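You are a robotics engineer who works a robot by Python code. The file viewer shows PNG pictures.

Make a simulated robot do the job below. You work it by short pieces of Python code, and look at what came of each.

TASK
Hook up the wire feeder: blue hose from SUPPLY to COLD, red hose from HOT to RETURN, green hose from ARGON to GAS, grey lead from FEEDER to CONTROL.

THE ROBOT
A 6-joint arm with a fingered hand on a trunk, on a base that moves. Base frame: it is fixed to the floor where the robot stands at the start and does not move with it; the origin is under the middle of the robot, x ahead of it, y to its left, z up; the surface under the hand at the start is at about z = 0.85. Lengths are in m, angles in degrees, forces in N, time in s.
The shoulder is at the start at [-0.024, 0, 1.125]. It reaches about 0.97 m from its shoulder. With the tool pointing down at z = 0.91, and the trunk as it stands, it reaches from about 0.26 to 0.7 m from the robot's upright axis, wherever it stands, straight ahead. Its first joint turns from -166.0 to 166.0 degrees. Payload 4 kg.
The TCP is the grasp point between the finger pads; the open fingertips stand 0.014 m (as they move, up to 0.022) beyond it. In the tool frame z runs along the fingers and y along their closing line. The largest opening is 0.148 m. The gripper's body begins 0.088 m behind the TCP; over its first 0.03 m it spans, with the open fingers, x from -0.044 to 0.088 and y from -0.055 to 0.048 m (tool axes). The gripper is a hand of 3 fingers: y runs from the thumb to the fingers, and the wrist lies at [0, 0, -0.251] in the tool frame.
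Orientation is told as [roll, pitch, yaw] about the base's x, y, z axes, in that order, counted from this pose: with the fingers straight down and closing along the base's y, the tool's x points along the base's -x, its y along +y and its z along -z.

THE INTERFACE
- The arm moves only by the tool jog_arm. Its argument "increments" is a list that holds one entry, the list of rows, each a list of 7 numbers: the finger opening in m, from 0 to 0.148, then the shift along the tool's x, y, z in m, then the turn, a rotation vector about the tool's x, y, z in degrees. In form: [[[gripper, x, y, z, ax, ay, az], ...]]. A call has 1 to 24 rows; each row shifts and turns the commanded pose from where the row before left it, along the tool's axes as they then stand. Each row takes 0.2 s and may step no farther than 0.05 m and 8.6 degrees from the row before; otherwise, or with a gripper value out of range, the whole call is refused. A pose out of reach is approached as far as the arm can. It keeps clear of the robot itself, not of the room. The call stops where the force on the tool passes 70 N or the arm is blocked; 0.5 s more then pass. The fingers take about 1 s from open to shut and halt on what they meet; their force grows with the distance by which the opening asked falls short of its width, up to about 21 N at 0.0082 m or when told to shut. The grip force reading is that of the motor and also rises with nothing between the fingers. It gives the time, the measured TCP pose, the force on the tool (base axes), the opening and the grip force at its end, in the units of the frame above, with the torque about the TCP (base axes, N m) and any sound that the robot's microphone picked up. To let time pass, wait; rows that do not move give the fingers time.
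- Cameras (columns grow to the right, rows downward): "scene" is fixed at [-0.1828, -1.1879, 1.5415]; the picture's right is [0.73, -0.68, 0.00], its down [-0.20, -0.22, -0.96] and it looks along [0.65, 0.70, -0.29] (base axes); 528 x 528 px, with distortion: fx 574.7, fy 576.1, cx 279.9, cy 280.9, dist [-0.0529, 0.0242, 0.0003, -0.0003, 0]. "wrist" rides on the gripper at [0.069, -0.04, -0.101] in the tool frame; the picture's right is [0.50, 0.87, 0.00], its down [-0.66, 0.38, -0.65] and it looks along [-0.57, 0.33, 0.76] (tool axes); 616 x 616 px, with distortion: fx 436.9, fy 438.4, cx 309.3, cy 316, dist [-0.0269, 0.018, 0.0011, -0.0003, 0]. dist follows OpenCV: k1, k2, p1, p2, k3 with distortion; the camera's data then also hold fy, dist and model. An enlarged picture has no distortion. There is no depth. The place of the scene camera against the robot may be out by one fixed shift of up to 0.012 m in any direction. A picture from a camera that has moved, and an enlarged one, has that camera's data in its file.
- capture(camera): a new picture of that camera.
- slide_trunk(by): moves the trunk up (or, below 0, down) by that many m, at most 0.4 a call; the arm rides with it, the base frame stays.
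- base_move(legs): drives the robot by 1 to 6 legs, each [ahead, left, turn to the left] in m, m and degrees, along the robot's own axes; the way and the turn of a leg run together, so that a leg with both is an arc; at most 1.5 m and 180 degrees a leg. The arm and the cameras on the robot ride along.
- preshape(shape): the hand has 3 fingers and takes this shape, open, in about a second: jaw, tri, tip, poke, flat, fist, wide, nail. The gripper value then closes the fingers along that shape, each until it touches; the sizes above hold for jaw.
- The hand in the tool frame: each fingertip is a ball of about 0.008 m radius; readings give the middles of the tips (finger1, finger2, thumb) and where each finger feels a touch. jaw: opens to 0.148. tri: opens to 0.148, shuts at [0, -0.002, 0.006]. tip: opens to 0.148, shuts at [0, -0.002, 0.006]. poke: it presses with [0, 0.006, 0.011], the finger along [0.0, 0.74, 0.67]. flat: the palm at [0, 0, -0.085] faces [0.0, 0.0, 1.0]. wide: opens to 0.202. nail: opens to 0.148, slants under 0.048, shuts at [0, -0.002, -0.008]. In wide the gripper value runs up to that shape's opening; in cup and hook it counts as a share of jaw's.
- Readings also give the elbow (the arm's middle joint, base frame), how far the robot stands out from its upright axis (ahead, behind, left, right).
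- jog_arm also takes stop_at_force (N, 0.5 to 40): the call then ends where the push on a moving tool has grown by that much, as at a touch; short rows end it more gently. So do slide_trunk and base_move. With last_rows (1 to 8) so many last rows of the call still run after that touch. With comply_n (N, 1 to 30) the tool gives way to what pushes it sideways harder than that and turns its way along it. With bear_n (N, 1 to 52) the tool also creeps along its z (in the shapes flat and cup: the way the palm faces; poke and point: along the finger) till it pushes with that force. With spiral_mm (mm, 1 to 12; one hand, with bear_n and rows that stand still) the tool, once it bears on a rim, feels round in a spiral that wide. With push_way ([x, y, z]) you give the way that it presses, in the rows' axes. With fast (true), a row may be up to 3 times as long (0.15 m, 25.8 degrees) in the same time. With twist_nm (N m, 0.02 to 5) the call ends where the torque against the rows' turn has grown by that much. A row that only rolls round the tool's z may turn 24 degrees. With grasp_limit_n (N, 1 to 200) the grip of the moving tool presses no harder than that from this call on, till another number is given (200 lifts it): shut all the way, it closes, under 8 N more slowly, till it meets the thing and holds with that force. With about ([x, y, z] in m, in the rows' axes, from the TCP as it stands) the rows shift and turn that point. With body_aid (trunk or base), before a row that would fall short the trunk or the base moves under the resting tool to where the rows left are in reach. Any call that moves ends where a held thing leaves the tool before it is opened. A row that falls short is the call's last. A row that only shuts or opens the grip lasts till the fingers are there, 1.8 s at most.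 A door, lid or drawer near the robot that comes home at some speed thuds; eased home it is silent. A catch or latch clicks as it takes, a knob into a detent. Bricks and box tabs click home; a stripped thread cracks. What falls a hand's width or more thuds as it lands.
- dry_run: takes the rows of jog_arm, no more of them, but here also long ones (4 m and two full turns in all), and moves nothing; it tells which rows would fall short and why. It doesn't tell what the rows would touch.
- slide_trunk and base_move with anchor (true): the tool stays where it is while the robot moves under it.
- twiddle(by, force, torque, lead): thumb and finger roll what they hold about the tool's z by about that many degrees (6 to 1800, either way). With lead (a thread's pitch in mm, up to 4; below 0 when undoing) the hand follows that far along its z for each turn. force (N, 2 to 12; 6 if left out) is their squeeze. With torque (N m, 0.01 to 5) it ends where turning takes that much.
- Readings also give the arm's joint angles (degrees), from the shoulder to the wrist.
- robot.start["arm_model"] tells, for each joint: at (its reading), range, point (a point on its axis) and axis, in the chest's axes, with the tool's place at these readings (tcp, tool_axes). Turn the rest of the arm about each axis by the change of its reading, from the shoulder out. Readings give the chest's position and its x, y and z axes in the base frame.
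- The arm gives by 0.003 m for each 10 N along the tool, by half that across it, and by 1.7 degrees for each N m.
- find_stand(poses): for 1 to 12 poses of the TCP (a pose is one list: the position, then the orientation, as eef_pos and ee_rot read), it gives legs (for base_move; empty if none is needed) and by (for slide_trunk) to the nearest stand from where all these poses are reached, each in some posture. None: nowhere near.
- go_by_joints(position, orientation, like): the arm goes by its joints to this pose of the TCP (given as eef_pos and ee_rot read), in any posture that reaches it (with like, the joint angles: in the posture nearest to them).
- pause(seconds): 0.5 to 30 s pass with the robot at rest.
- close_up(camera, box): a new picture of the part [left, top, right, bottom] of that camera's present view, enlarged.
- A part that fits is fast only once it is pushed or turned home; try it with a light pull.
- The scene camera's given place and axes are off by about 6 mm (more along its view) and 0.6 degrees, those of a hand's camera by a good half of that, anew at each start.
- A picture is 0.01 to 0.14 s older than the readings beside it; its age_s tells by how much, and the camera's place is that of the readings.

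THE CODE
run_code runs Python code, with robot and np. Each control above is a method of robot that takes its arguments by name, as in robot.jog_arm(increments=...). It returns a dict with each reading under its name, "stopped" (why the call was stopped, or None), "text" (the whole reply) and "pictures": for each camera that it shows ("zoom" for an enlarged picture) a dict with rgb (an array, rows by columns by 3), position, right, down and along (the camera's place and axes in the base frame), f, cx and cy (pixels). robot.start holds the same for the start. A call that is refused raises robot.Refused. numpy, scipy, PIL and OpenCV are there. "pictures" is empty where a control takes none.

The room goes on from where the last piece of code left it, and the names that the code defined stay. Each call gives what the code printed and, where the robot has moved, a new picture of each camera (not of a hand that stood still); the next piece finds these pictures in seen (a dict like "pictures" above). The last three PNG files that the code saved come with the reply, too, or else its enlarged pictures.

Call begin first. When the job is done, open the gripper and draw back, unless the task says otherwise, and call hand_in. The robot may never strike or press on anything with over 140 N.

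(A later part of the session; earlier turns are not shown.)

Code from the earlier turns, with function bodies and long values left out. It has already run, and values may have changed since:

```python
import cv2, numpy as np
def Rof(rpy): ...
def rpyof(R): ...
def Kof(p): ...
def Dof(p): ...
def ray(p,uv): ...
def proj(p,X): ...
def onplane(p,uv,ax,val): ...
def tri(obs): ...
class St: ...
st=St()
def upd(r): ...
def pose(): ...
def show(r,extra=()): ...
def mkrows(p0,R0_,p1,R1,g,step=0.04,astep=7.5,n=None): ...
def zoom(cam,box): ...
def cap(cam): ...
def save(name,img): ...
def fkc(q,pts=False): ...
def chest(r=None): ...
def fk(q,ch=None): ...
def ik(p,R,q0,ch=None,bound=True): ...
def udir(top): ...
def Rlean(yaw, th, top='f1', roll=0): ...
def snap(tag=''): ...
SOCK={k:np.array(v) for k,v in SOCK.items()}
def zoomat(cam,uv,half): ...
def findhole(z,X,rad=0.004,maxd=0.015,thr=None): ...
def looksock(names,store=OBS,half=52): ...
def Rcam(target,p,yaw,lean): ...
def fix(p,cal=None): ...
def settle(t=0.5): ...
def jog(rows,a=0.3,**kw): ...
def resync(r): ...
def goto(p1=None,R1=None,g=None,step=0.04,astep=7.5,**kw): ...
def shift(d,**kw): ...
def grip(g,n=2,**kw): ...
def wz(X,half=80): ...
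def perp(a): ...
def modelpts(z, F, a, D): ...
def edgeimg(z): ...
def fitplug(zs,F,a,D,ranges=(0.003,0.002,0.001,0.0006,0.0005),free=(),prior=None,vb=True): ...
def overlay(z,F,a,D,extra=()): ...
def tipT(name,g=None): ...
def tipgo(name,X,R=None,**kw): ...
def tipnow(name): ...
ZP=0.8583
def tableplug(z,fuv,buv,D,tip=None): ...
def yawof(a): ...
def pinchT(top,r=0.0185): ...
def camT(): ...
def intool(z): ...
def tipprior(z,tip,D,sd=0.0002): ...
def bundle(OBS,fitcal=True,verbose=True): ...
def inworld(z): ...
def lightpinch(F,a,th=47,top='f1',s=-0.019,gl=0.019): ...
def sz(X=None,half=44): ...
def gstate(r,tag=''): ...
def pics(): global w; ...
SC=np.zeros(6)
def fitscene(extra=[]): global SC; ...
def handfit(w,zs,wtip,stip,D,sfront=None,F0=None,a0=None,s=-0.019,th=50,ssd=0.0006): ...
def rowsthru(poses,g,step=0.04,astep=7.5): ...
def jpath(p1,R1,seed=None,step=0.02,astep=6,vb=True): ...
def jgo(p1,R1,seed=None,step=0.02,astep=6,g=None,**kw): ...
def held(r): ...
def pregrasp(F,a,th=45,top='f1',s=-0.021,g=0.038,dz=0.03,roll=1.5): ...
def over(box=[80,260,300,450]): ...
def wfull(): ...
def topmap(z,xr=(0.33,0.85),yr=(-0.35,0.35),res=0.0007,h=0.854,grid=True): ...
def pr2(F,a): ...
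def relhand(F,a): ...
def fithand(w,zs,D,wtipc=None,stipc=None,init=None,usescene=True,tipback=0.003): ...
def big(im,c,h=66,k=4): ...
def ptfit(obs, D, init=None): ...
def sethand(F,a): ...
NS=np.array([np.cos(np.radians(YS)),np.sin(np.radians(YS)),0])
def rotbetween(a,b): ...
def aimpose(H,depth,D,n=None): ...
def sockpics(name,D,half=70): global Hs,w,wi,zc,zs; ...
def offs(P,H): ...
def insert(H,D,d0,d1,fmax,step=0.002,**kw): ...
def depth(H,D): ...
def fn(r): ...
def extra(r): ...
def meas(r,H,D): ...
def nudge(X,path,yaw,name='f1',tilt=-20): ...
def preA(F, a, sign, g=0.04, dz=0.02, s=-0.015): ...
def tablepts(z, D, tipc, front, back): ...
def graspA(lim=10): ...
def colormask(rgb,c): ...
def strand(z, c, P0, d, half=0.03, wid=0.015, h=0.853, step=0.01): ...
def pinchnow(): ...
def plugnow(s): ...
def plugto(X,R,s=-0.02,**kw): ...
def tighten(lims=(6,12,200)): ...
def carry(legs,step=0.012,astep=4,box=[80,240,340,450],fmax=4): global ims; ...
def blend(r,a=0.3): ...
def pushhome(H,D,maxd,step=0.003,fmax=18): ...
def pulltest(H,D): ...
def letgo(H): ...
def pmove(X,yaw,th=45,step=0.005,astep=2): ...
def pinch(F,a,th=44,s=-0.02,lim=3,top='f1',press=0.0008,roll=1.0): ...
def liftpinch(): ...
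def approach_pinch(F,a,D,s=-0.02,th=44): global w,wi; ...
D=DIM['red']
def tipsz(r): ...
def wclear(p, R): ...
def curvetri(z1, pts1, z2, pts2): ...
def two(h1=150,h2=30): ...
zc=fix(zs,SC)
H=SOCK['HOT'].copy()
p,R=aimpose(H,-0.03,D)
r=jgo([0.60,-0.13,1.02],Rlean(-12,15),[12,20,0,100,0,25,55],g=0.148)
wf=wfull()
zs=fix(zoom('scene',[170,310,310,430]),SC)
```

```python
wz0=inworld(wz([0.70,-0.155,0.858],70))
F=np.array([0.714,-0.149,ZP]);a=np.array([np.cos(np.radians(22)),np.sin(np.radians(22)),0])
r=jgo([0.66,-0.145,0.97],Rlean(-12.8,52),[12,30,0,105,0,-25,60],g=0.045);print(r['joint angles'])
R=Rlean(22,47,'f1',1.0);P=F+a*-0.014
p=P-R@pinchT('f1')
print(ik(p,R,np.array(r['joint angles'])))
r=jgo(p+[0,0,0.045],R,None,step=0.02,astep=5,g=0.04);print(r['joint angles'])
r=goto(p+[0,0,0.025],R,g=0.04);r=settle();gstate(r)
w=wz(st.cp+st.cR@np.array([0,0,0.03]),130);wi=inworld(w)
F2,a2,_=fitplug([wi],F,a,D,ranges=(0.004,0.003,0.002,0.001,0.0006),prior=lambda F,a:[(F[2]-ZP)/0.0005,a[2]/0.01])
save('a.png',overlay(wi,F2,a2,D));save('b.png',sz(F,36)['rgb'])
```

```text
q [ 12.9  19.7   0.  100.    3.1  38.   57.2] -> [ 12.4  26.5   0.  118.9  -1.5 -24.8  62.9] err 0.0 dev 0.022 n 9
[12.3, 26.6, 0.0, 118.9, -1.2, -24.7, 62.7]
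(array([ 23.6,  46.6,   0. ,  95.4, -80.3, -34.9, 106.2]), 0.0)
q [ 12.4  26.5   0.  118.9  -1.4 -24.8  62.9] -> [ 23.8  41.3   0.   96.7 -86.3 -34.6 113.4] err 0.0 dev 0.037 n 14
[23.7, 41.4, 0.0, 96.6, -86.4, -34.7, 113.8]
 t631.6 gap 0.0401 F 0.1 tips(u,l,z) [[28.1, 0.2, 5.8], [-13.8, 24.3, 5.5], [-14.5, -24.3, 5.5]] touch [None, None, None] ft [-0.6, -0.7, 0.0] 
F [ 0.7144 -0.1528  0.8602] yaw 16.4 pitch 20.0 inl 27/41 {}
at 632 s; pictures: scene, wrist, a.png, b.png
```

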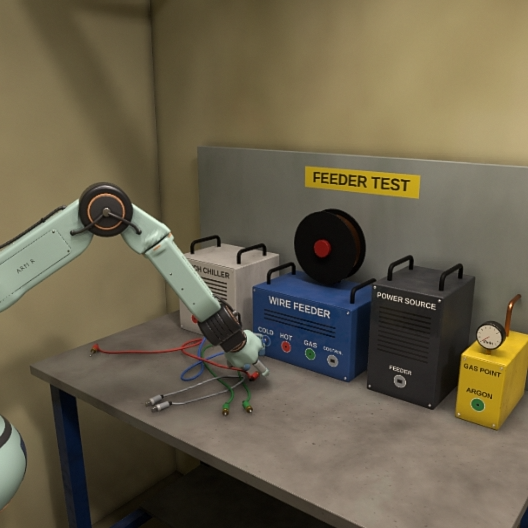

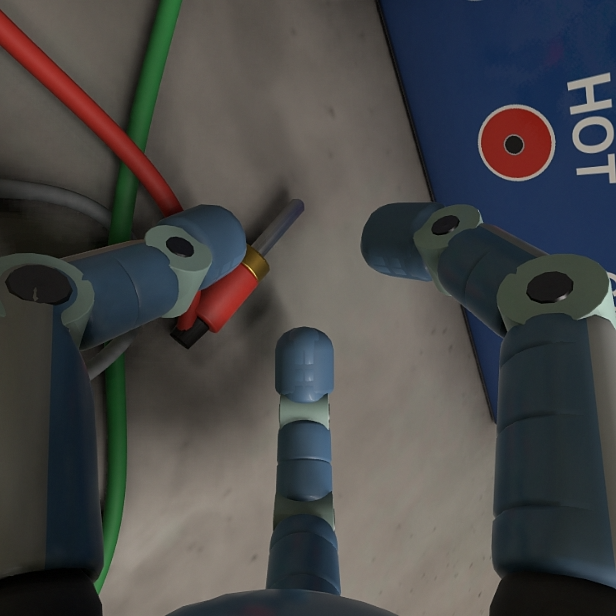

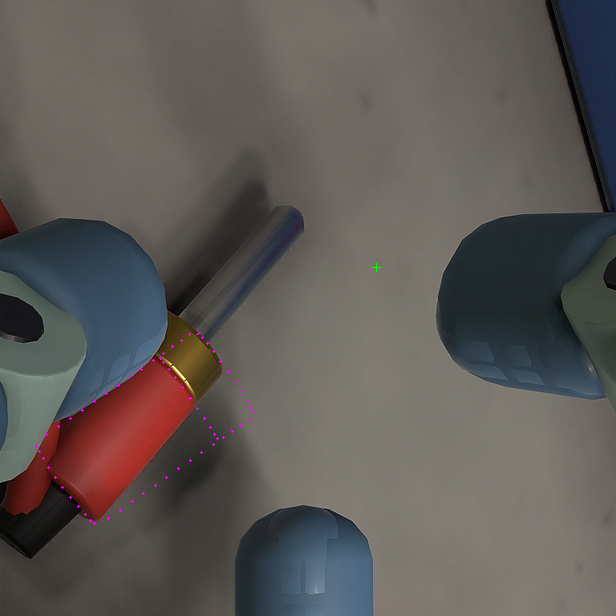

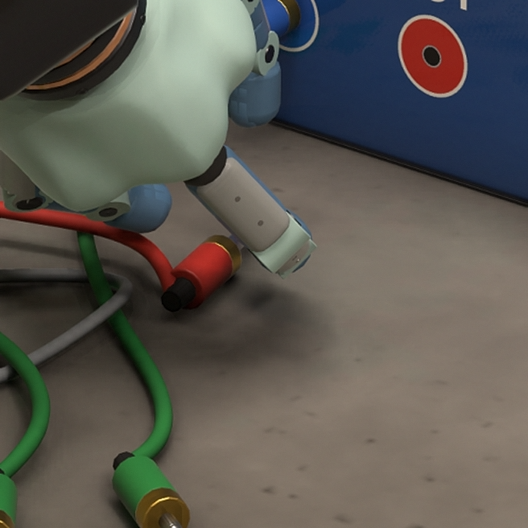

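```python
F,a=tablepts(wi,D,(289,222),(193,343),(75,492))
y0=yawof(a);T0=F-a*0.04
def dirv(y):return np.array([np.cos(np.radians(y)),np.sin(np.radians(y)),0])
R=Rlean(y0,47,'f1',1.0);P=F+a*0.003;P[2]=ZP
r=goto(P-R@pinchT('f1')+[0,0,0.02],R,g=0.03)
r=goto(P-R@pinchT('f1')+[0,0,0.0045],R,step=0.003,stop_at_force=2.5);gstate(r);print(tipsz(r))
ps=[]
for y in np.linspace(y0,-22,14)[1:]:
    R=Rlean(y,47,'f1',1.0);P=T0+dirv(y)*0.043;P[2]=ZP;ps.append((P-R@pinchT('f1')+[0,0,0.0045],R))
r=jog(rowsthru(ps,0.03,step=0.005,astep=4));gstate(r);print(r['joint angles'])
r=shift([0,0,0.012],step=0.004,g=0.04);r=settle()
w=wz(st.cp+st.cR@np.array([0,0,0.02]),150);wi=inworld(w)
save('a.png',w['rgb']);save('b.png',sz(F,36)['rgb'])
```

```text
F [ 0.7118 -0.1468  0.8583] yaw 25.4 len 0.0564 0.0297
 t633.9 gap 0.03 F 0.1 tips(u,l,z) [[23.7, 0.5, 6.7], [-11.2, 19.6, 5.8], [-11.3, -20.6, 6.0]] touch [None, None, None] ft [0.7, 0.5, 0.1] 
[0.886  0.8606 0.8611]
 t637.2 gap 0.0304 F 0.1 tips(u,l,z) [[23.7, 0.5, 6.7], [-11.2, 19.6, 5.8], [-11.3, -20.6, 6.0]] touch [None, None, None] ft [-0.1, -0.6, 0.0] 
[11.8, 43.5, 0.0, 100.9, 17.8, -19.0, 51.8]
at 639 s; pictures: scene, wrist, a.png, b.png
```

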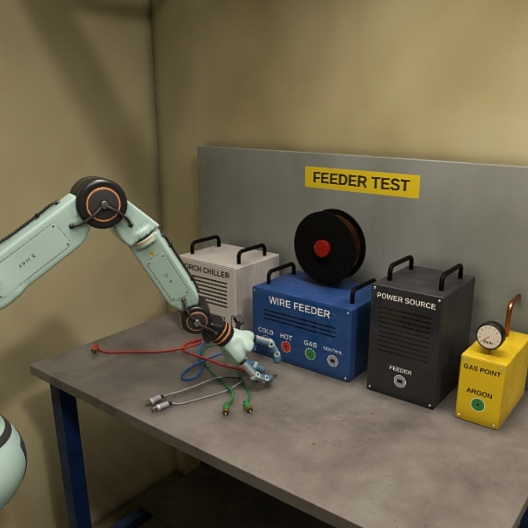

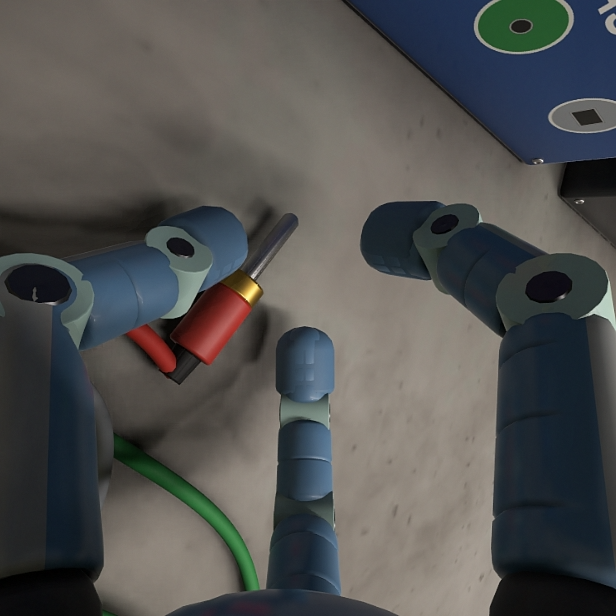

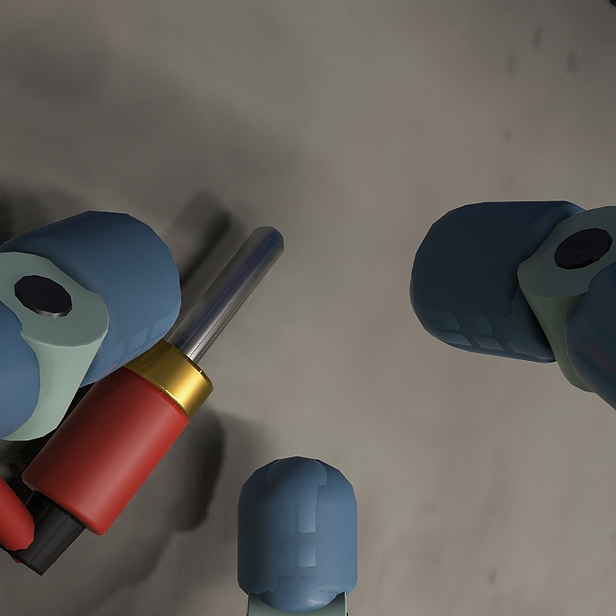

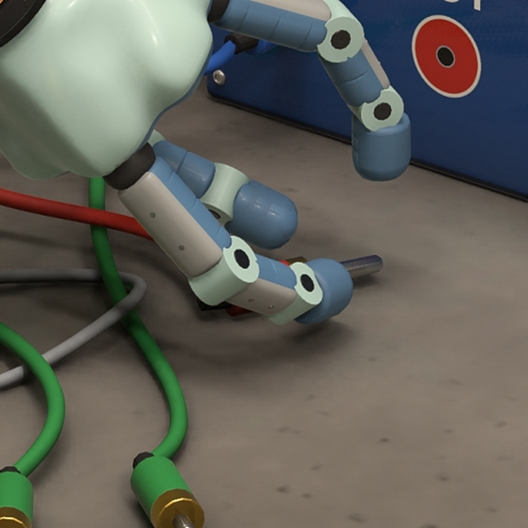

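```python
F,a=tablepts(wi,D,(268,241),(183,362),(63,505))
def pinch2(F,a,s=-0.019,th=47,gs=(0.0195,0.016),roll=1.0):
    r=pregrasp(F,a,th,'f1',s,g=0.034,dz=0.010,roll=roll)
    r=goto(st.gp+[0,0,0.006],g=0.029,a=0.2)
    r=grip(0.0255,2,grasp_limit_n=200)
    r=shift([0,0,-0.009],step=0.001,stop_at_force=2.5);print('touch at',((st.cp-st.gp)*1000).round(1))
    r=goto(st.cp+[0,0,-0.0025],a=0);gstate(r)
    for g in gs:
        r=grip(g,2);r=settle(0.7);gstate(r,g)
    print(tipsz(r))
    st.Ft=st.cR.T@(np.array([F[0],F[1],ZP])-(st.cp+[0,0,0.0005]));st.at=st.cR.T@dirv(yawof(a))
    return r
def lift2(n=8):
    for i in range(n):
        r=shift([0,0,0.001 if i<4 else 0.002],step=0.001,a=0)
        if not held(r):break
    gstate(r);print(tipsz(r));return r
r=pregrasp(F,a,47,'f1',-0.018,g=0.04,dz=0.017,roll=1.0)
r=pinch2(F,a,-0.018)
r=lift2()
save('a.png',np.hstack([wz(st.cp+st.cR@np.array([0,0,0.02]),120)['rgb'][44:572,44:572],sz(None,36)['rgb']]))
```

```text
F [ 0.7177 -0.1758  0.8583] yaw -17.9 len 0.0575 0.0307
STOPPED stopped in row 7: the force on the tool changed by as much as was asked; the commanded pose now lies on the row's line, as far along as the tool got
touch at [ 1.2 -1.9  3.1]
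 t644.6 gap 0.0245 F 0.1 tips(u,l,z) [[20.3, -1.0, 5.9], [-10.6, 17.9, 6.1], [-10.2, -18.1, 6.2]] touch [None, [-6.0, 2.6, 5.0], [-4.6, 2.6, 8.7]] ft [-0.4, 0.3, 4.5] 
0.0195 t646.6 gap 0.0165 F 0.4 tips(u,l,z) [[14.2, -0.2, 5.0], [-6.5, 15.5, 6.2], [-7.6, -13.2, 5.4]] touch [None, [-1.4, -7.0, -1.2], [-2.0, 4.3, 4.0]] ft [-0.1, 0.3, 3.4] 
0.016 t648.6 gap 0.0148 F 0.1 tips(u,l,z) [[15.4, -0.3, 6.3], [-7.1, 14.6, 5.6], [-7.6, -13.2, 5.4]] touch [None, [-1.9, -6.2, 0.8], [-2.7, 3.7, 5.9]] ft [-0.6, -0.3, 3.5] 
[0.8758 0.8596 0.8597]
 t655.3 gap 0.016 F 0.2 tips(u,l,z) [[15.4, -0.3, 6.3], [-8.2, 14.2, 6.0], [-8.4, -13.2, 5.6]] touch [None, [-1.4, -6.4, -0.5], [0.2, 5.5, 1.7]] ft [0.3, -0.4, 0.4] 
[0.8865 0.8692 0.8697]
at 656 s; pictures: scene, wrist, a.png
```

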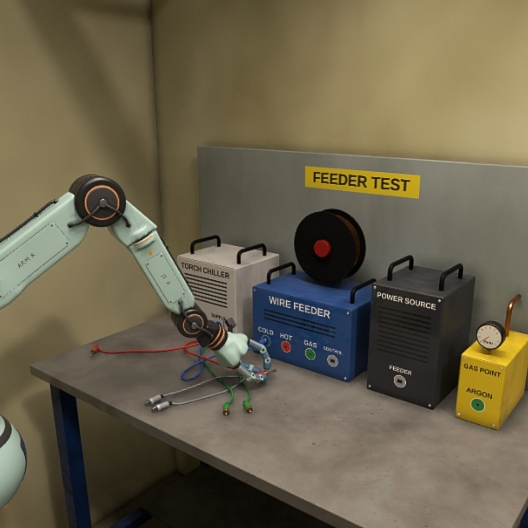

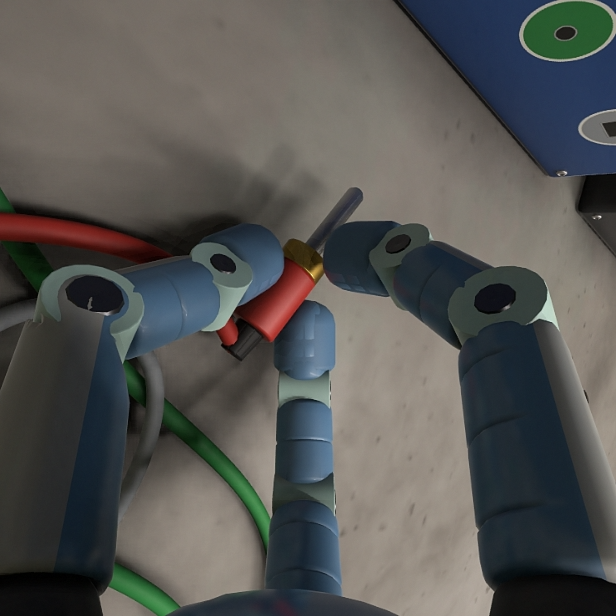

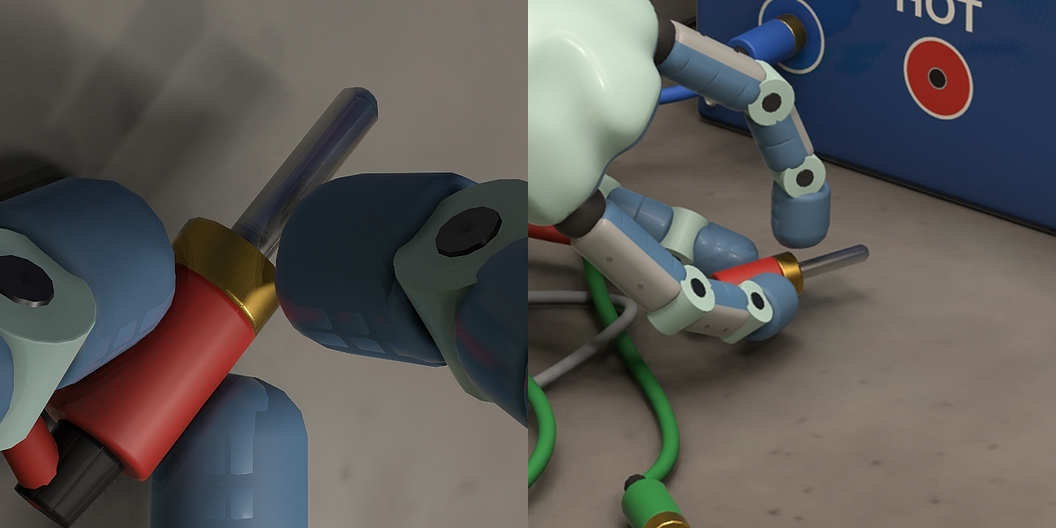

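```python
r=grip(0.0125,2,grasp_limit_n=3.5);r=settle();gstate(r)
H=SOCK['HOT'].copy()
if held(r):
    p,R=aimpose(H,-0.02,D);print(p,ik(p,R,np.array(r['joint angles'])))
    r=jgo(p+[-0.01,-0.005,-0.01],R,None,step=0.005,astep=2);gstate(r)
    r=goto(p,R,step=0.004);r=settle();gstate(r)
    sockpics('HOT',D,110)
```

```text
t657.7 gap 0.0155 F 3.7 tips(u,l,z) [[9.2, -0.6, 2.9], [-6.3, 14.4, 5.1], [-7.9, -12.7, 6.6]] touch [None, [-1.7, -6.7, 1.1], [0.2, 6.1, 1.1]] ft [1.3, 0.5, -1.0] 
[ 0.7562 -0.1501  0.9135] (array([ 18.4,  43.8,   0. ,  90.5, -77.8, -23.4, 119.1]), 0.0)
q [ 12.8  41.2   0.  104.7   5.5 -20.3  60.6] -> [ 19.2  44.1   0.   92.2 -74.2 -24.4 114.5] err 0.0 dev 0.022 n 31
 t665.0 gap 0.0155 F 3.3 tips(u,l,z) [[9.2, -0.6, 2.9], [-5.6, 14.3, 5.0], [-7.9, -12.7, 6.6]] touch [None, [-1.3, -6.5, 0.5], [0.7, 6.0, -1.1]] ft [-0.8, -0.1, 0.0] 
 t666.8 gap 0.0155 F 3.6 tips(u,l,z) [[9.2, -0.6, 2.9], [-5.6, 14.3, 5.0], [-7.9, -12.7, 6.6]] touch [None, [-1.7, -6.5, 1.3], [-0.5, 5.5, -1.1]] ft [-0.2, 0.1, -0.8] 
hole [ 0.8205 -0.1379  0.9016] [0.0009 0.0009] vs [ 0.8193 -0.1371  0.9015]
pred wrist tipc [368.0869 211.34  ] scene [270.5568 241.3801]
crop origin 158 166 scale 3
at 667 s; pictures: scene, wrist, a.png, b.png
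```

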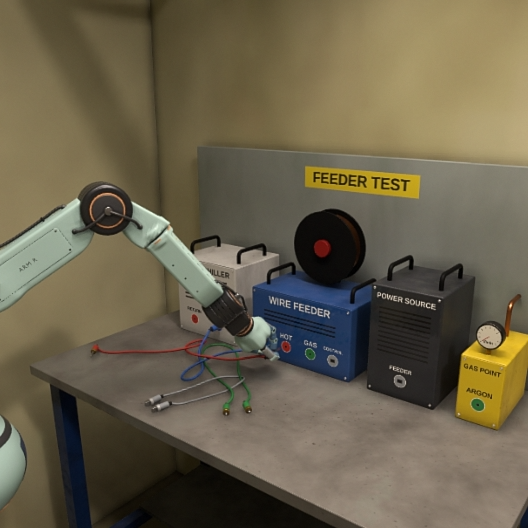

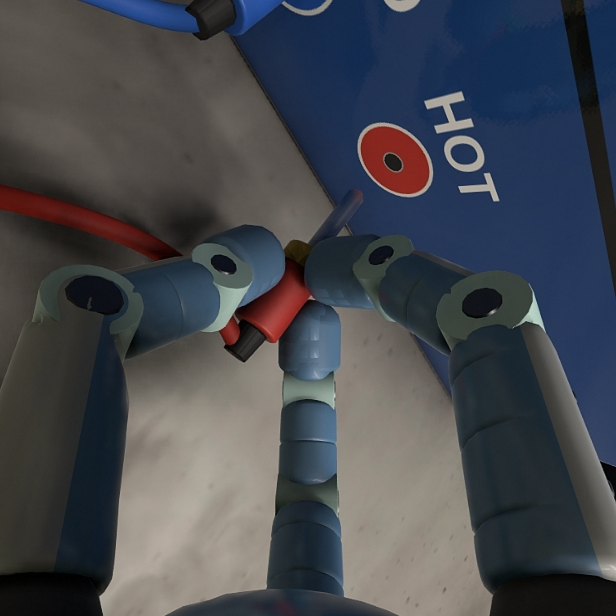

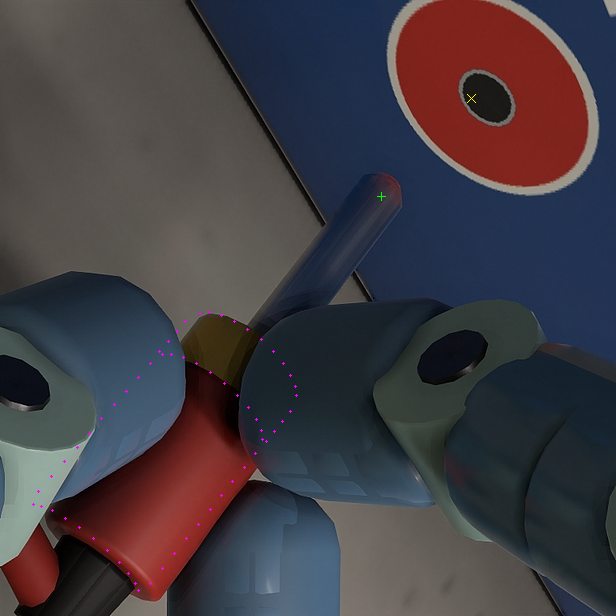

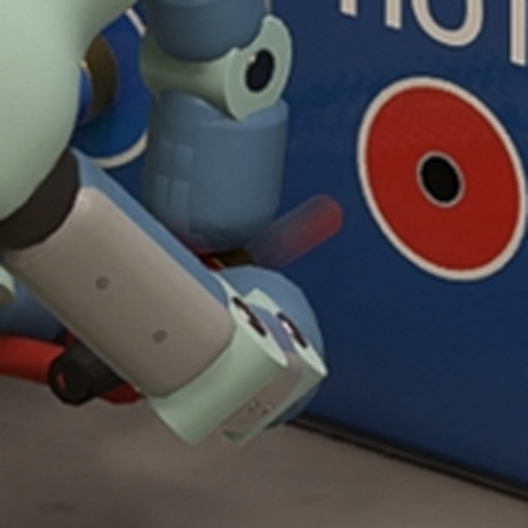

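```python
def sc(o,u,v):return (o[0]+u/3-1/3,o[1]+v/3-1/3)
wfz=wfull();wfz=inworld(dict(fix(cap('wrist')),tp=st.cp.copy(),tR=st.cR.copy())) if False else wfz
F,a=ptfit([(wi,0.027,(379,196),0.0003),(wi,-0.03,(100,557),0.0006),(zc,0.027,sc((158,166),320,215),0.0004),(zc,-0.04,sc((158,166),72,382),0.0006)],D)
sethand(F,a);H=Hs.copy();print(offs(F+a*0.03,H))
p,R=aimpose(H,-0.007,D);r=goto(p,R,step=0.003,astep=2);r=settle();gstate(r)
sockpics('HOT',D,125)
```

```text
F [ 0.7695 -0.145   0.9025] tip [ 0.7985 -0.1377  0.9036] yaw 14.0 pitch 2.1 [-2.4  0.2 -1.5  0.5  2.4 -2.5  0.8 -0.6]
centroid s -9.8, axis offset lat -1.3 up -6.9 mm, lean 44.9 side -3.9
[-21.611    4.0597   2.0307]
 t668.8 gap 0.0155 F 3.3 tips(u,l,z) [[9.2, -0.6, 2.9], [-5.6, 14.3, 5.0], [-7.9, -12.7, 6.6]] touch [None, [-1.8, -6.8, 1.7], [-0.2, 5.0, -0.3]] ft [0.1, 0.6, -0.5] 
hole [ 0.8197 -0.1385  0.9017] [0.0006 0.0006] vs [ 0.8193 -0.1371  0.9015]
pred wrist tipc [365.1401 212.7044] scene [268.3757 243.2648]
crop origin 156 168 scale 3
at 669 s; pictures: scene, wrist, a.png, b.png
```

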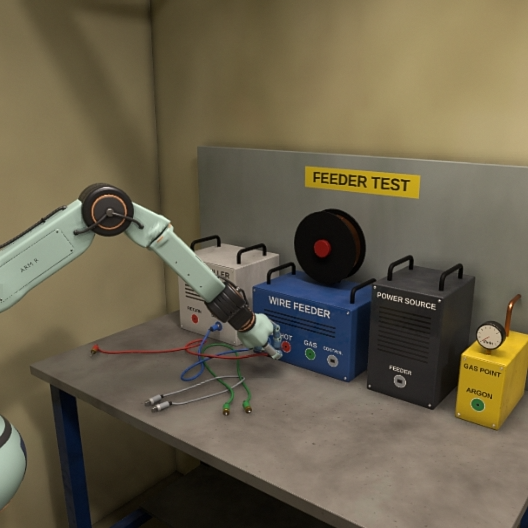

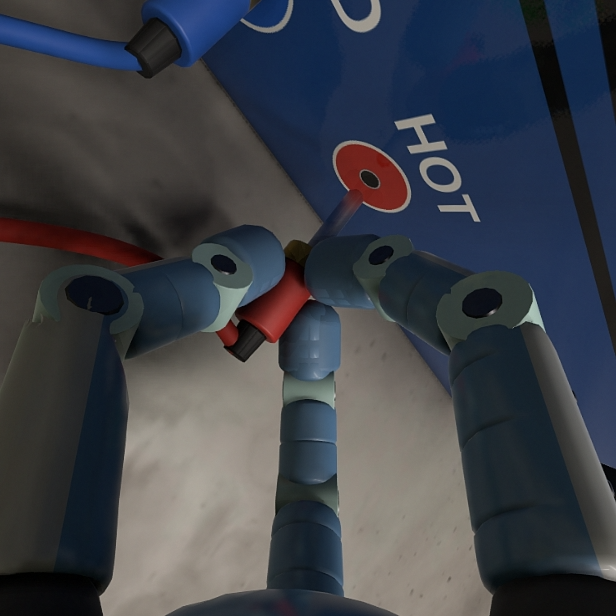

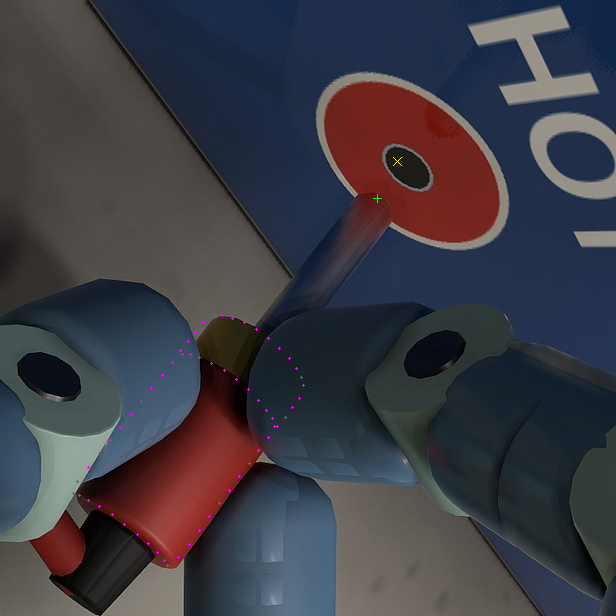

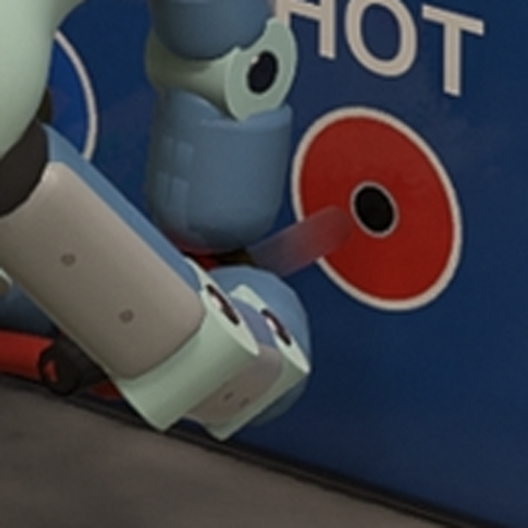

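```python
F,a=ptfit([(wi,0.027,(371,212),0.0003),(wi,-0.03,(124,530),0.0006),(wi,-0.04,(74,596),0.0006),(zc,0.027,sc((156,168),330,227),0.0004),(zc,-0.04,sc((156,168),62,367),0.0006)],D)
H=Hs.copy();sethand(F,a);print(offs(F+a*0.03,H))
r=insert(H,D,-0.004,0.010,2.5,step=0.0015)
save('a.png',np.hstack([wz(H,125)['rgb'][44:572,44:572],sz(H,30)['rgb']]))
```

```text
F [ 0.7837 -0.1443  0.9025] tip [ 0.8132 -0.139   0.9022] yaw 10.1 pitch -0.4 [-1.8 -0.2 -0.7  0.7 -0.5  0.3  2.3 -1.8  0.4 -0.4]
centroid s -9.7, axis offset lat -1.6 up -5.8 mm, lean 45.4 side -3.8
[-6.4631  0.646   0.5128]
 t671.7 gap 0.0155 F 4.1 tips(u,l,z) [[9.2, -0.6, 2.9], [-7.1, 14.6, 5.7], [-7.1, -13.0, 4.9]] touch [None, [-0.8, -6.0, 1.8], [-0.8, 5.9, 1.9]] ft [-0.7, -0.5, -0.7] 
tip depth/lat/up [10. -0.  0.] force n,l,z [-0.8 -0.4 -0.7] None
at 672 s; pictures: scene, wrist, a.png
```

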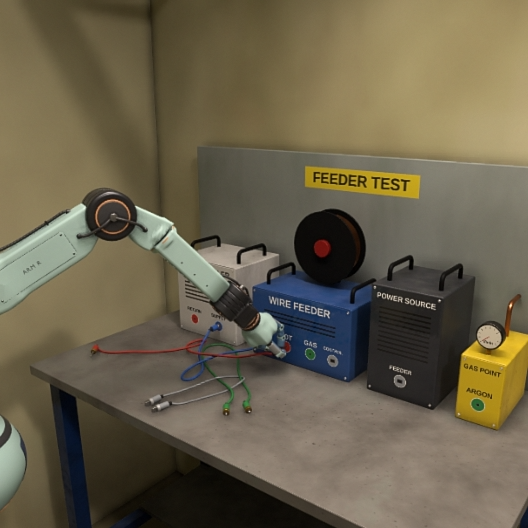

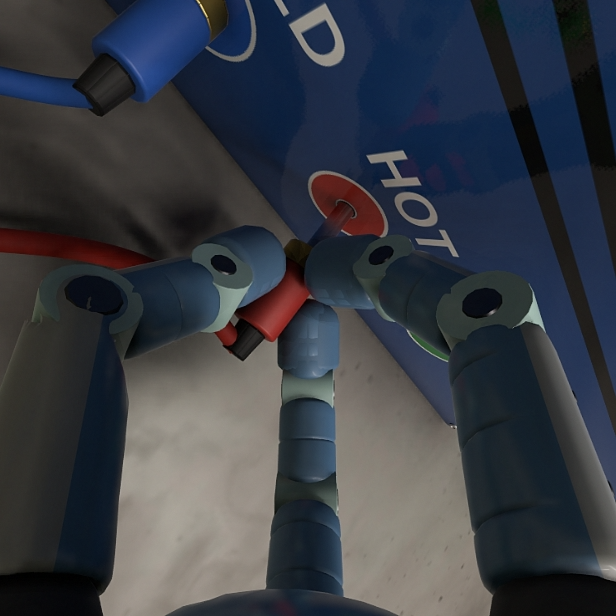

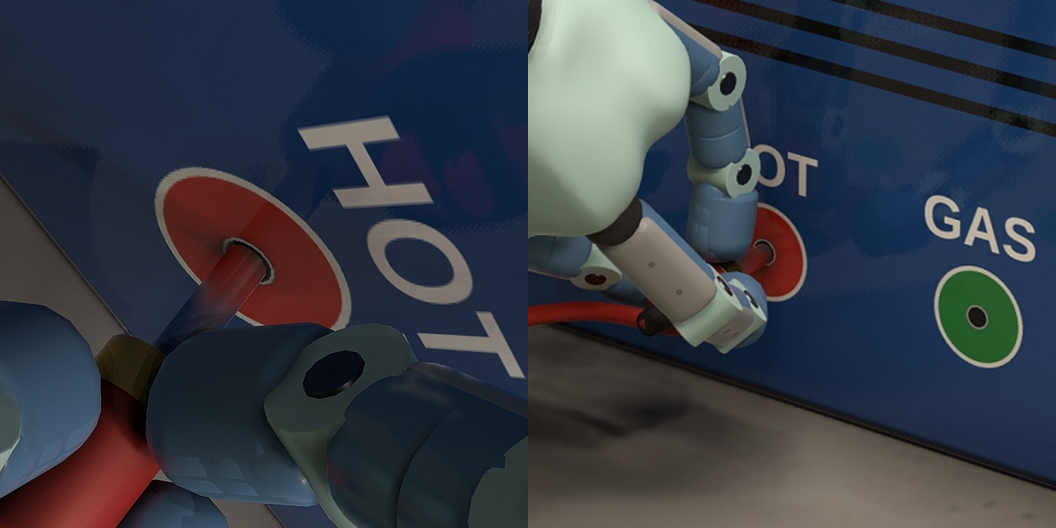

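```python
for i in range(3):
    r=shift(NS*0.003,step=0.0015,stop_at_force=3,a=0);print(depth(H,D).round(1),meas(r,H,D),fn(r),extra(r));gstate(r)
    if r['stopped']:break
w=wz(H,125);wi=inworld(w)
save('a.png',np.hstack([overlay(wi,st.cp+st.cR@st.Ft,st.cR@st.at,D)[44:572,44:572],sz(H,30)['rgb']]))
```

```text
[13. -0.  0.] [12.1  1.  -0.2] [-3.2 -0.2 -0.9] []
 t672.6 gap 0.0157 F 3.7 tips(u,l,z) [[9.2, -0.6, 2.9], [-6.6, 14.0, 5.9], [-7.1, -13.0, 4.9]] touch [[-2.5, 0.6, 8.7], [-0.7, -6.0, 0.2], [-0.3, 5.8, 1.5]] ft [-3.1, -0.8, -0.9] 
[16. -0.  0.] [14.1  1.5 -1.2] [-3.9  0.6  0. ] []
 t673.4 gap 0.0159 F 3.1 tips(u,l,z) [[9.2, -0.6, 2.9], [-6.6, 14.0, 5.9], [-7.1, -13.0, 4.9]] touch [None, [-1.5, -5.4, 0.1], [0.0, 6.2, 1.1]] ft [-3.9, -0.1, 0.0] 
[19. -0.  0.] [18.4 -0.2 -0.3] [-3.8 -0.3  2.2] []
 t674.1 gap 0.0163 F 4.3 tips(u,l,z) [[9.2, -0.6, 2.9], [-6.6, 14.0, 5.9], [-7.1, -13.0, 4.9]] touch [None, [-1.8, -6.5, 0.9], [-0.2, 5.3, -0.1]] ft [-3.7, -1.0, 2.2]
at 674 s; pictures: scene, wrist, a.png
```

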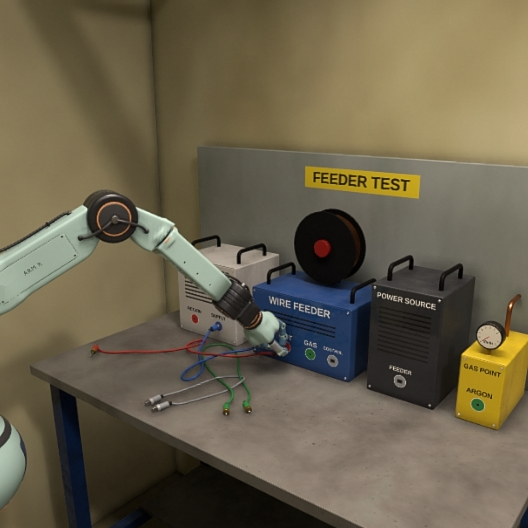

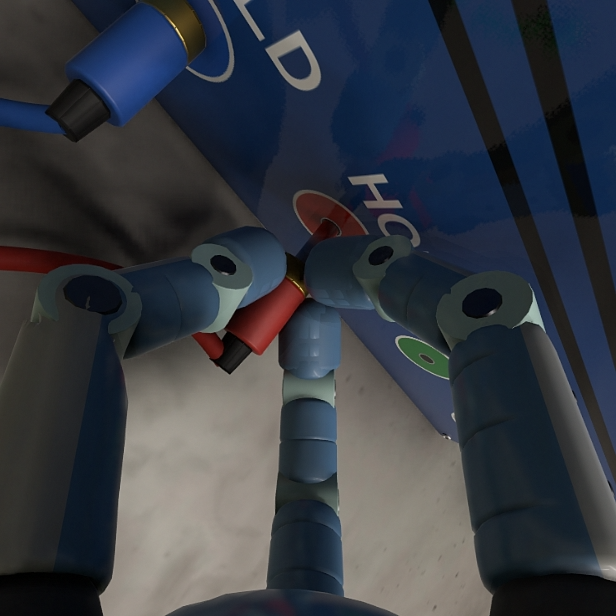

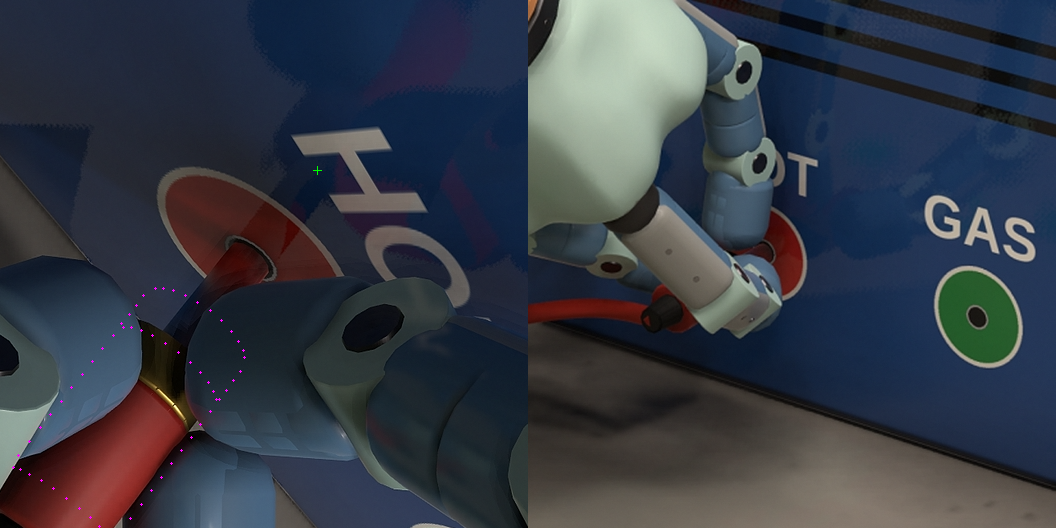

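```python
F,a=ptfit([(wfull(),-0.04,(225,368),0.0005),(wfull(),-0.03,(240,340),0.0006),(zc0:=fix(sz(H,30),SC),-0.04,(652-528,317),0.0005)],D,init=(H-NS*0.018,NS))
print(offs(F,H))
r=grip(0.024,2,grasp_limit_n=200);gstate(r)
def chuckpose(F,a,th,s=-0.02,up=0.0,dy=0):
    R=Rlean(yawof(a)+dy,th,st.top);return F+a*s+np.array([0,0,up])-R@np.array([0,0,0.006]),R
Fh=H-NS*0.018
p,R=chuckpose(Fh,NS,52,-0.018,0.002,-2)
r=goto(p,R,step=0.003,astep=1.5);gstate(r)
w=wz(H-NS*0.02,135);wi=inworld(w)
save('a.png',np.hstack([overlay(wi,Fh,NS,D)[44:572,44:572],sz(H,30)['rgb']]))
```

```text
F [ 0.8032 -0.1388  0.9016] tip [ 0.8322 -0.1312  0.9027] yaw 14.7 pitch 2.2 [-2.7  0.1 -0.2  0.3  2.5 -1.3]
[-16.2874   2.6653  -0.1371]
 t676.4 gap 0.0237 F 0.0 tips(u,l,z) [[18.8, 0.4, 6.2], [-9.1, 17.1, 5.8], [-9.8, -17.1, 6.1]] touch [None, None, None] ft [-0.5, 0.8, 0.6] 
 t678.0 gap 0.0241 F 0.0 tips(u,l,z) [[19.8, 0.0, 5.8], [-9.2, 17.7, 6.2], [-9.8, -17.1, 6.1]] touch [None, None, None] ft [0.0, -0.3, 0.6]
at 678 s; pictures: scene, wrist, a.png
```

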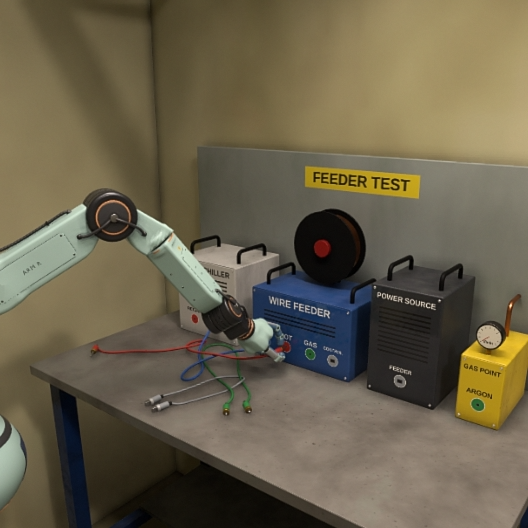

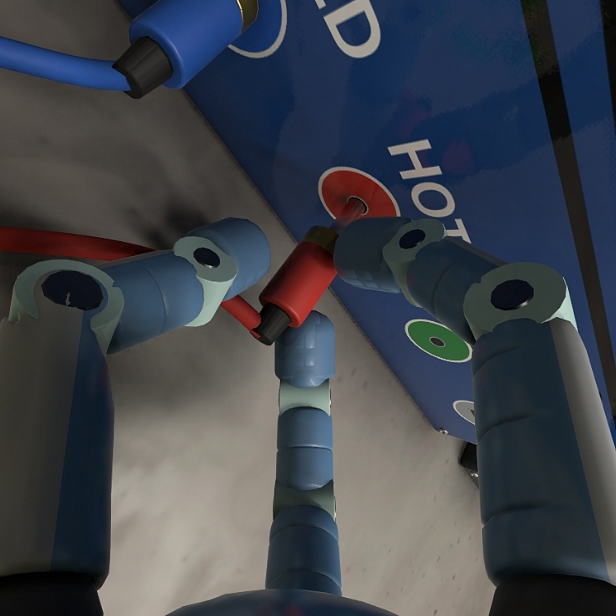

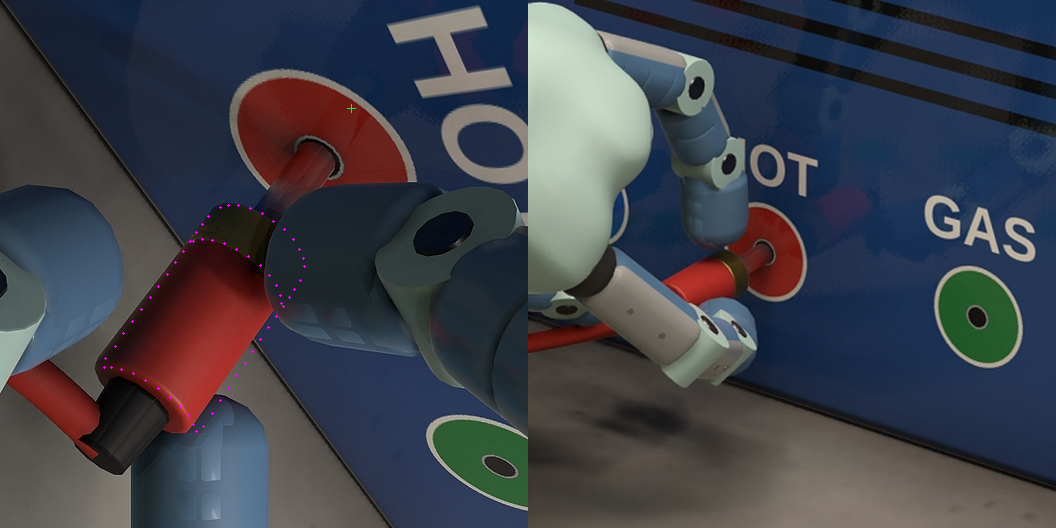

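```python
Fh=H-NS*0.0185-[0,0,0.0005]
p,R=chuckpose(Fh,NS,66,-0.020,0.0,-2)
r=goto(p,R,step=0.003,astep=2);gstate(r)
r=grip(0.0,1,grasp_limit_n=4);r=settle();gstate(r)
r=grip(0.0,2,grasp_limit_n=200);r=settle();gstate(r)
sethand(Fh,NS)
ok=pushhome(H,D,0.042)
save('a.png',np.hstack([wz(H,135)['rgb'][44:572,44:572],sz(H,30)['rgb']]))
```

```text
t680.2 gap 0.0227 F 0.1 tips(u,l,z) [[19.8, 0.0, 5.8], [-9.2, 17.7, 6.2], [-9.8, -17.1, 6.1]] touch [None, None, None] ft [-0.9, 0.2, 0.3] 
 t682.0 gap 0.0102 F 3.1 tips(u,l,z) [[12.5, -1.0, 5.8], [-8.6, 15.0, 7.9], [-6.2, -11.8, 6.4]] touch [[-5.8, 1.8, 3.4], [2.1, -5.7, -2.9], [1.5, 6.3, 0.4]] ft [-1.5, 0.8, 0.3] 
 t683.4 gap 0.0098 F 15.0 tips(u,l,z) [[11.2, 0.4, 5.6], [-6.6, 14.2, 5.8], [-5.9, -10.1, 6.3]] touch [[-3.1, 1.0, 4.2], [0.3, -4.2, -0.8], [0.7, 5.4, -0.1]] ft [0.2, 1.1, 1.3] 
centroid s -20.2, axis offset lat 0.3 up 0.0 mm, lean 66.0 side -2.0
[14.5 -0.  -0.5] [11.9 -0.3  0.5] [-5.1  0.8  2.4] 20.6 []
[17.5 -0.  -0.5] [15.2  0.2  1.8] [-4.9  0.8  2.4] 20.4 []
[20.5 -0.  -0.5] [19.3  0.1  0.2] [-5.2  0.4  1. ] 21.0 []
[23.5 -0.  -0.5] [19.7  1.   0.2] [-9.6  0.8  1.7] 21.2 []
[26.5 -0.  -0.5] [20.6  1.1  1.5] [-12.9   0.7   1.6] 21.1 []
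[29.5 -0.  -0.5] [23.9  0.   0.6] [-11.2   1.3   0.8] 21.5 []
[32.5 -0.  -0.5] [28.5  0.8  1.9] [-11.    1.4   2.2] 20.7 []
[35.5 -0.  -0.5] [30.9 -0.2  1.4] [-11.8   3.4   2.5] 20.6 ['heard: snap']
 t690.6 gap 0.0113 F 20.6 tips(u,l,z) [[10.2, 0.0, 5.4], [-8.2, 14.0, 5.8], [-6.5, -10.5, 5.4]] touch [[-2.3, 0.8, 5.4], [2.9, -4.1, -0.9], [1.0, 4.6, -0.3]] ft [-12.2, 1.3, 2.5]
at 691 s; pictures: scene, wrist, a.png
```

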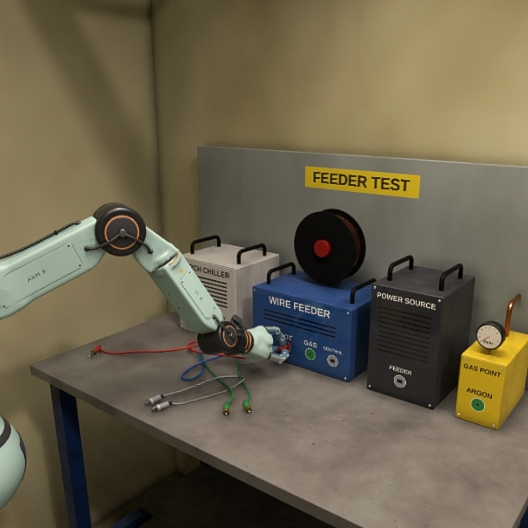

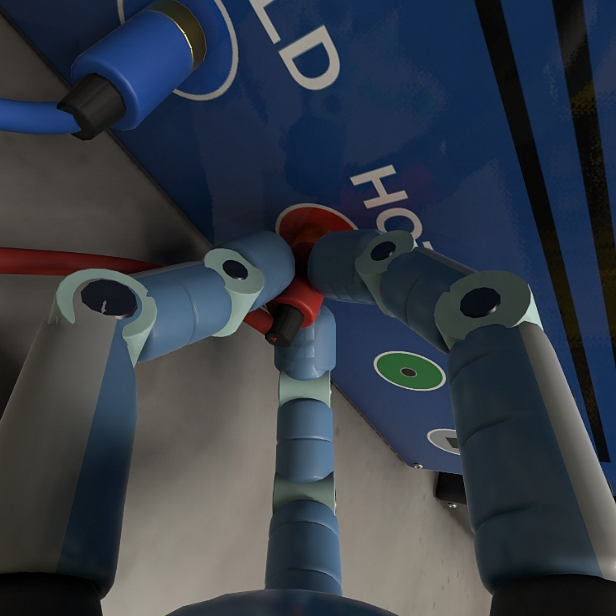

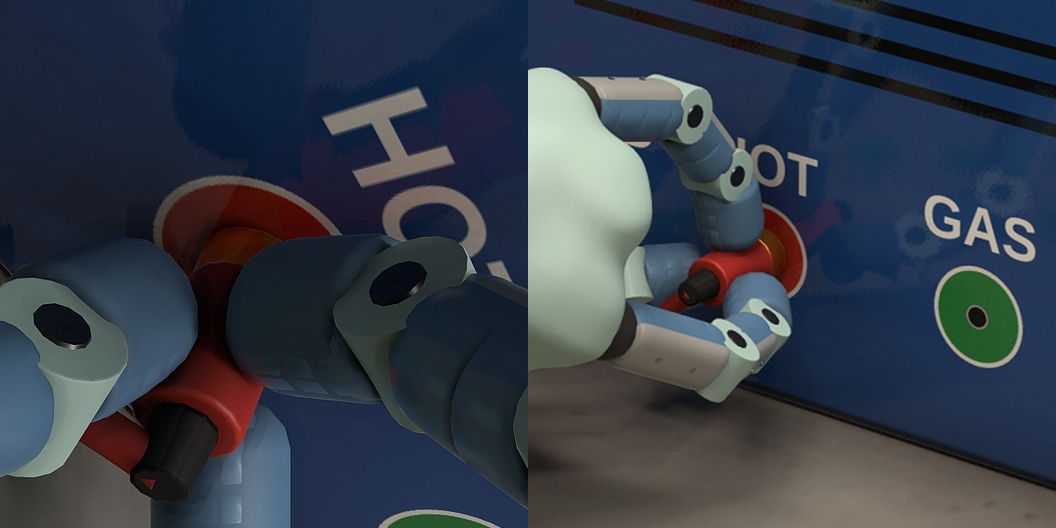

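```python
pulltest(H,D)
r=letgo(H)
r=goto([0.70,-0.14,0.99],Rlean(-11.5,60),step=0.02,astep=5);print(r['joint angles'])
r=jgo([0.62,-0.12,1.03],Rlean(-11.5,20),[11,20,0,100,0,25,50],g=0.148);print(r['joint angles'])
save('c.png',zoom('scene',[60,270,320,450])['rgb'])
```

```text
[33.5 -0.  -0.5] [30.9 -0.1  1.3] [-5.7  1.8  1.7] []
[31.5 -0.  -0.5] [30.7 -0.1  1.2] [-3.7  1.   2.4] []
[29.5 -0.  -0.5] [31.7  0.9  0.8] [1.3 0.8 2.4] []
[27.5 -0.  -0.5] [31.6  0.7  0.7] [3.8 2.4 3.3] []
 t696.0 gap 0.0366 F 0.1 tips(u,l,z) [[25.6, -0.4, 5.9], [-14.1, 24.1, 4.9], [-12.9, -23.3, 5.4]] touch [None, None, None] ft [1.2, 0.8, -0.9] 
crop origin 157 166 scale 3
 t700.5 gap 0.0365 F 0.0 tips(u,l,z) [[25.6, -0.4, 5.9], [-14.1, 24.1, 4.9], [-12.9, -23.3, 5.4]] touch [None, None, None] ft [0.9, -0.9, 0.6] 
[11.2, 29.1, 0.0, 115.2, -0.7, -31.4, 61.9]
q [ 11.   29.2   0.  115.5  -0.4 -32.   61.8] -> [ 11.1  18.9   0.  100.9   2.2  32.8  59.2] err 0.0 dev 0.023 n 9
[11.1, 19.0, 0.0, 100.5, 1.9, 33.1, 59.5]
at 704 s; pictures: scene, wrist, b.png, c.png
```

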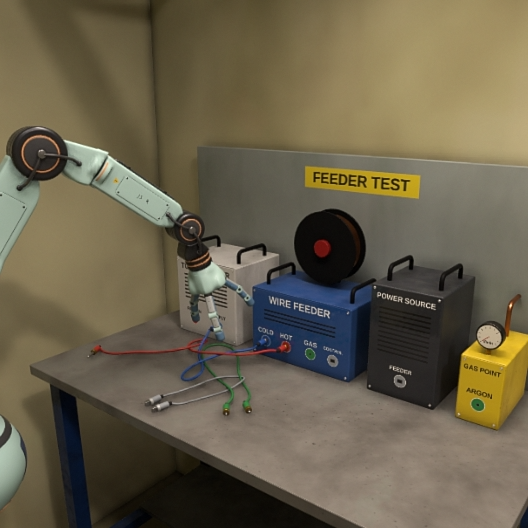

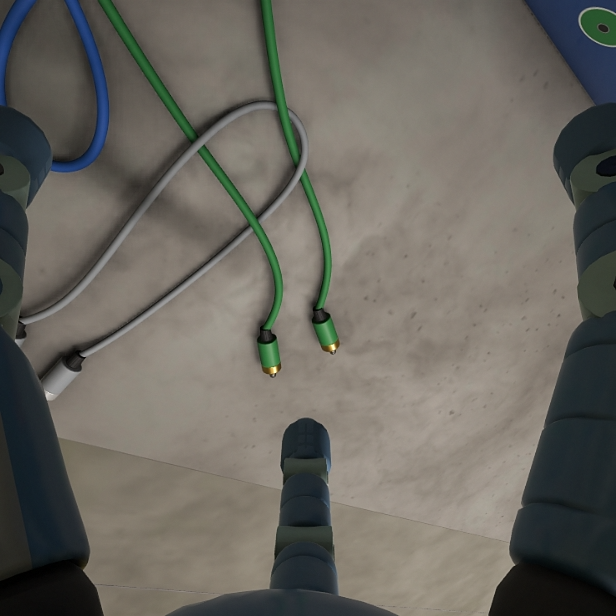

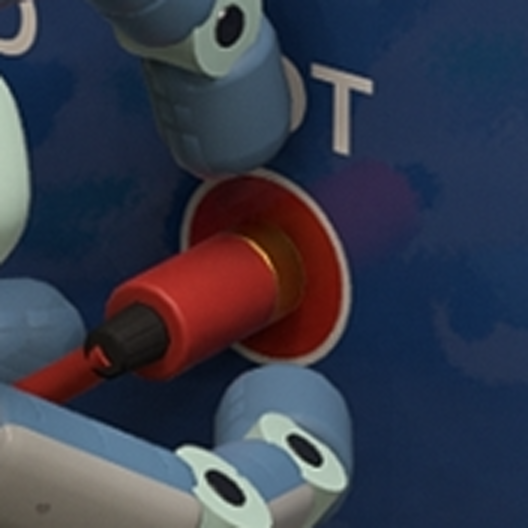

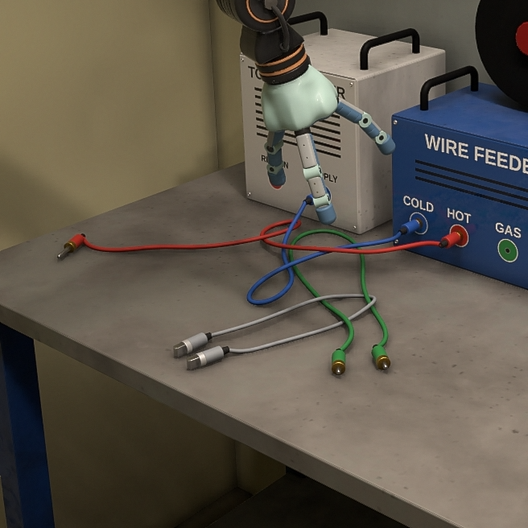

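```python
r=jgo([0.55,0.08,1.05],Rlean(60,10),None,step=0.03,astep=7);print(r['joint angles'])
r=jgo([0.50,0.22,1.05],Rlean(150,8),None,step=0.03,astep=7);print(r['joint angles'])
wf=wfull();save('a.png',topmap(wf,(0.33,0.80),(0.0,0.45),0.0006,h=0.856))
```

```text
q [ 11.1  18.9   0.  100.9   2.1  32.8  59.3] -> [ -6.7  14.7   0.  101.6   9.3  50.5   1.1] err 0.0 dev 0.011 n 11
[-6.6, 14.9, 0.0, 101.3, 9.3, 50.8, 0.9]
q [ -6.7  14.8   0.  101.5   9.3  50.6   1.1] -> [-25.1  21.4   0.   91.6   3.7  64.8 -66.7] err 0.0 dev 0.006 n 13
[-25.0, 21.4, 0.0, 91.5, 3.5, 64.7, -66.9]
at 710 s; pictures: scene, wrist, a.png
```

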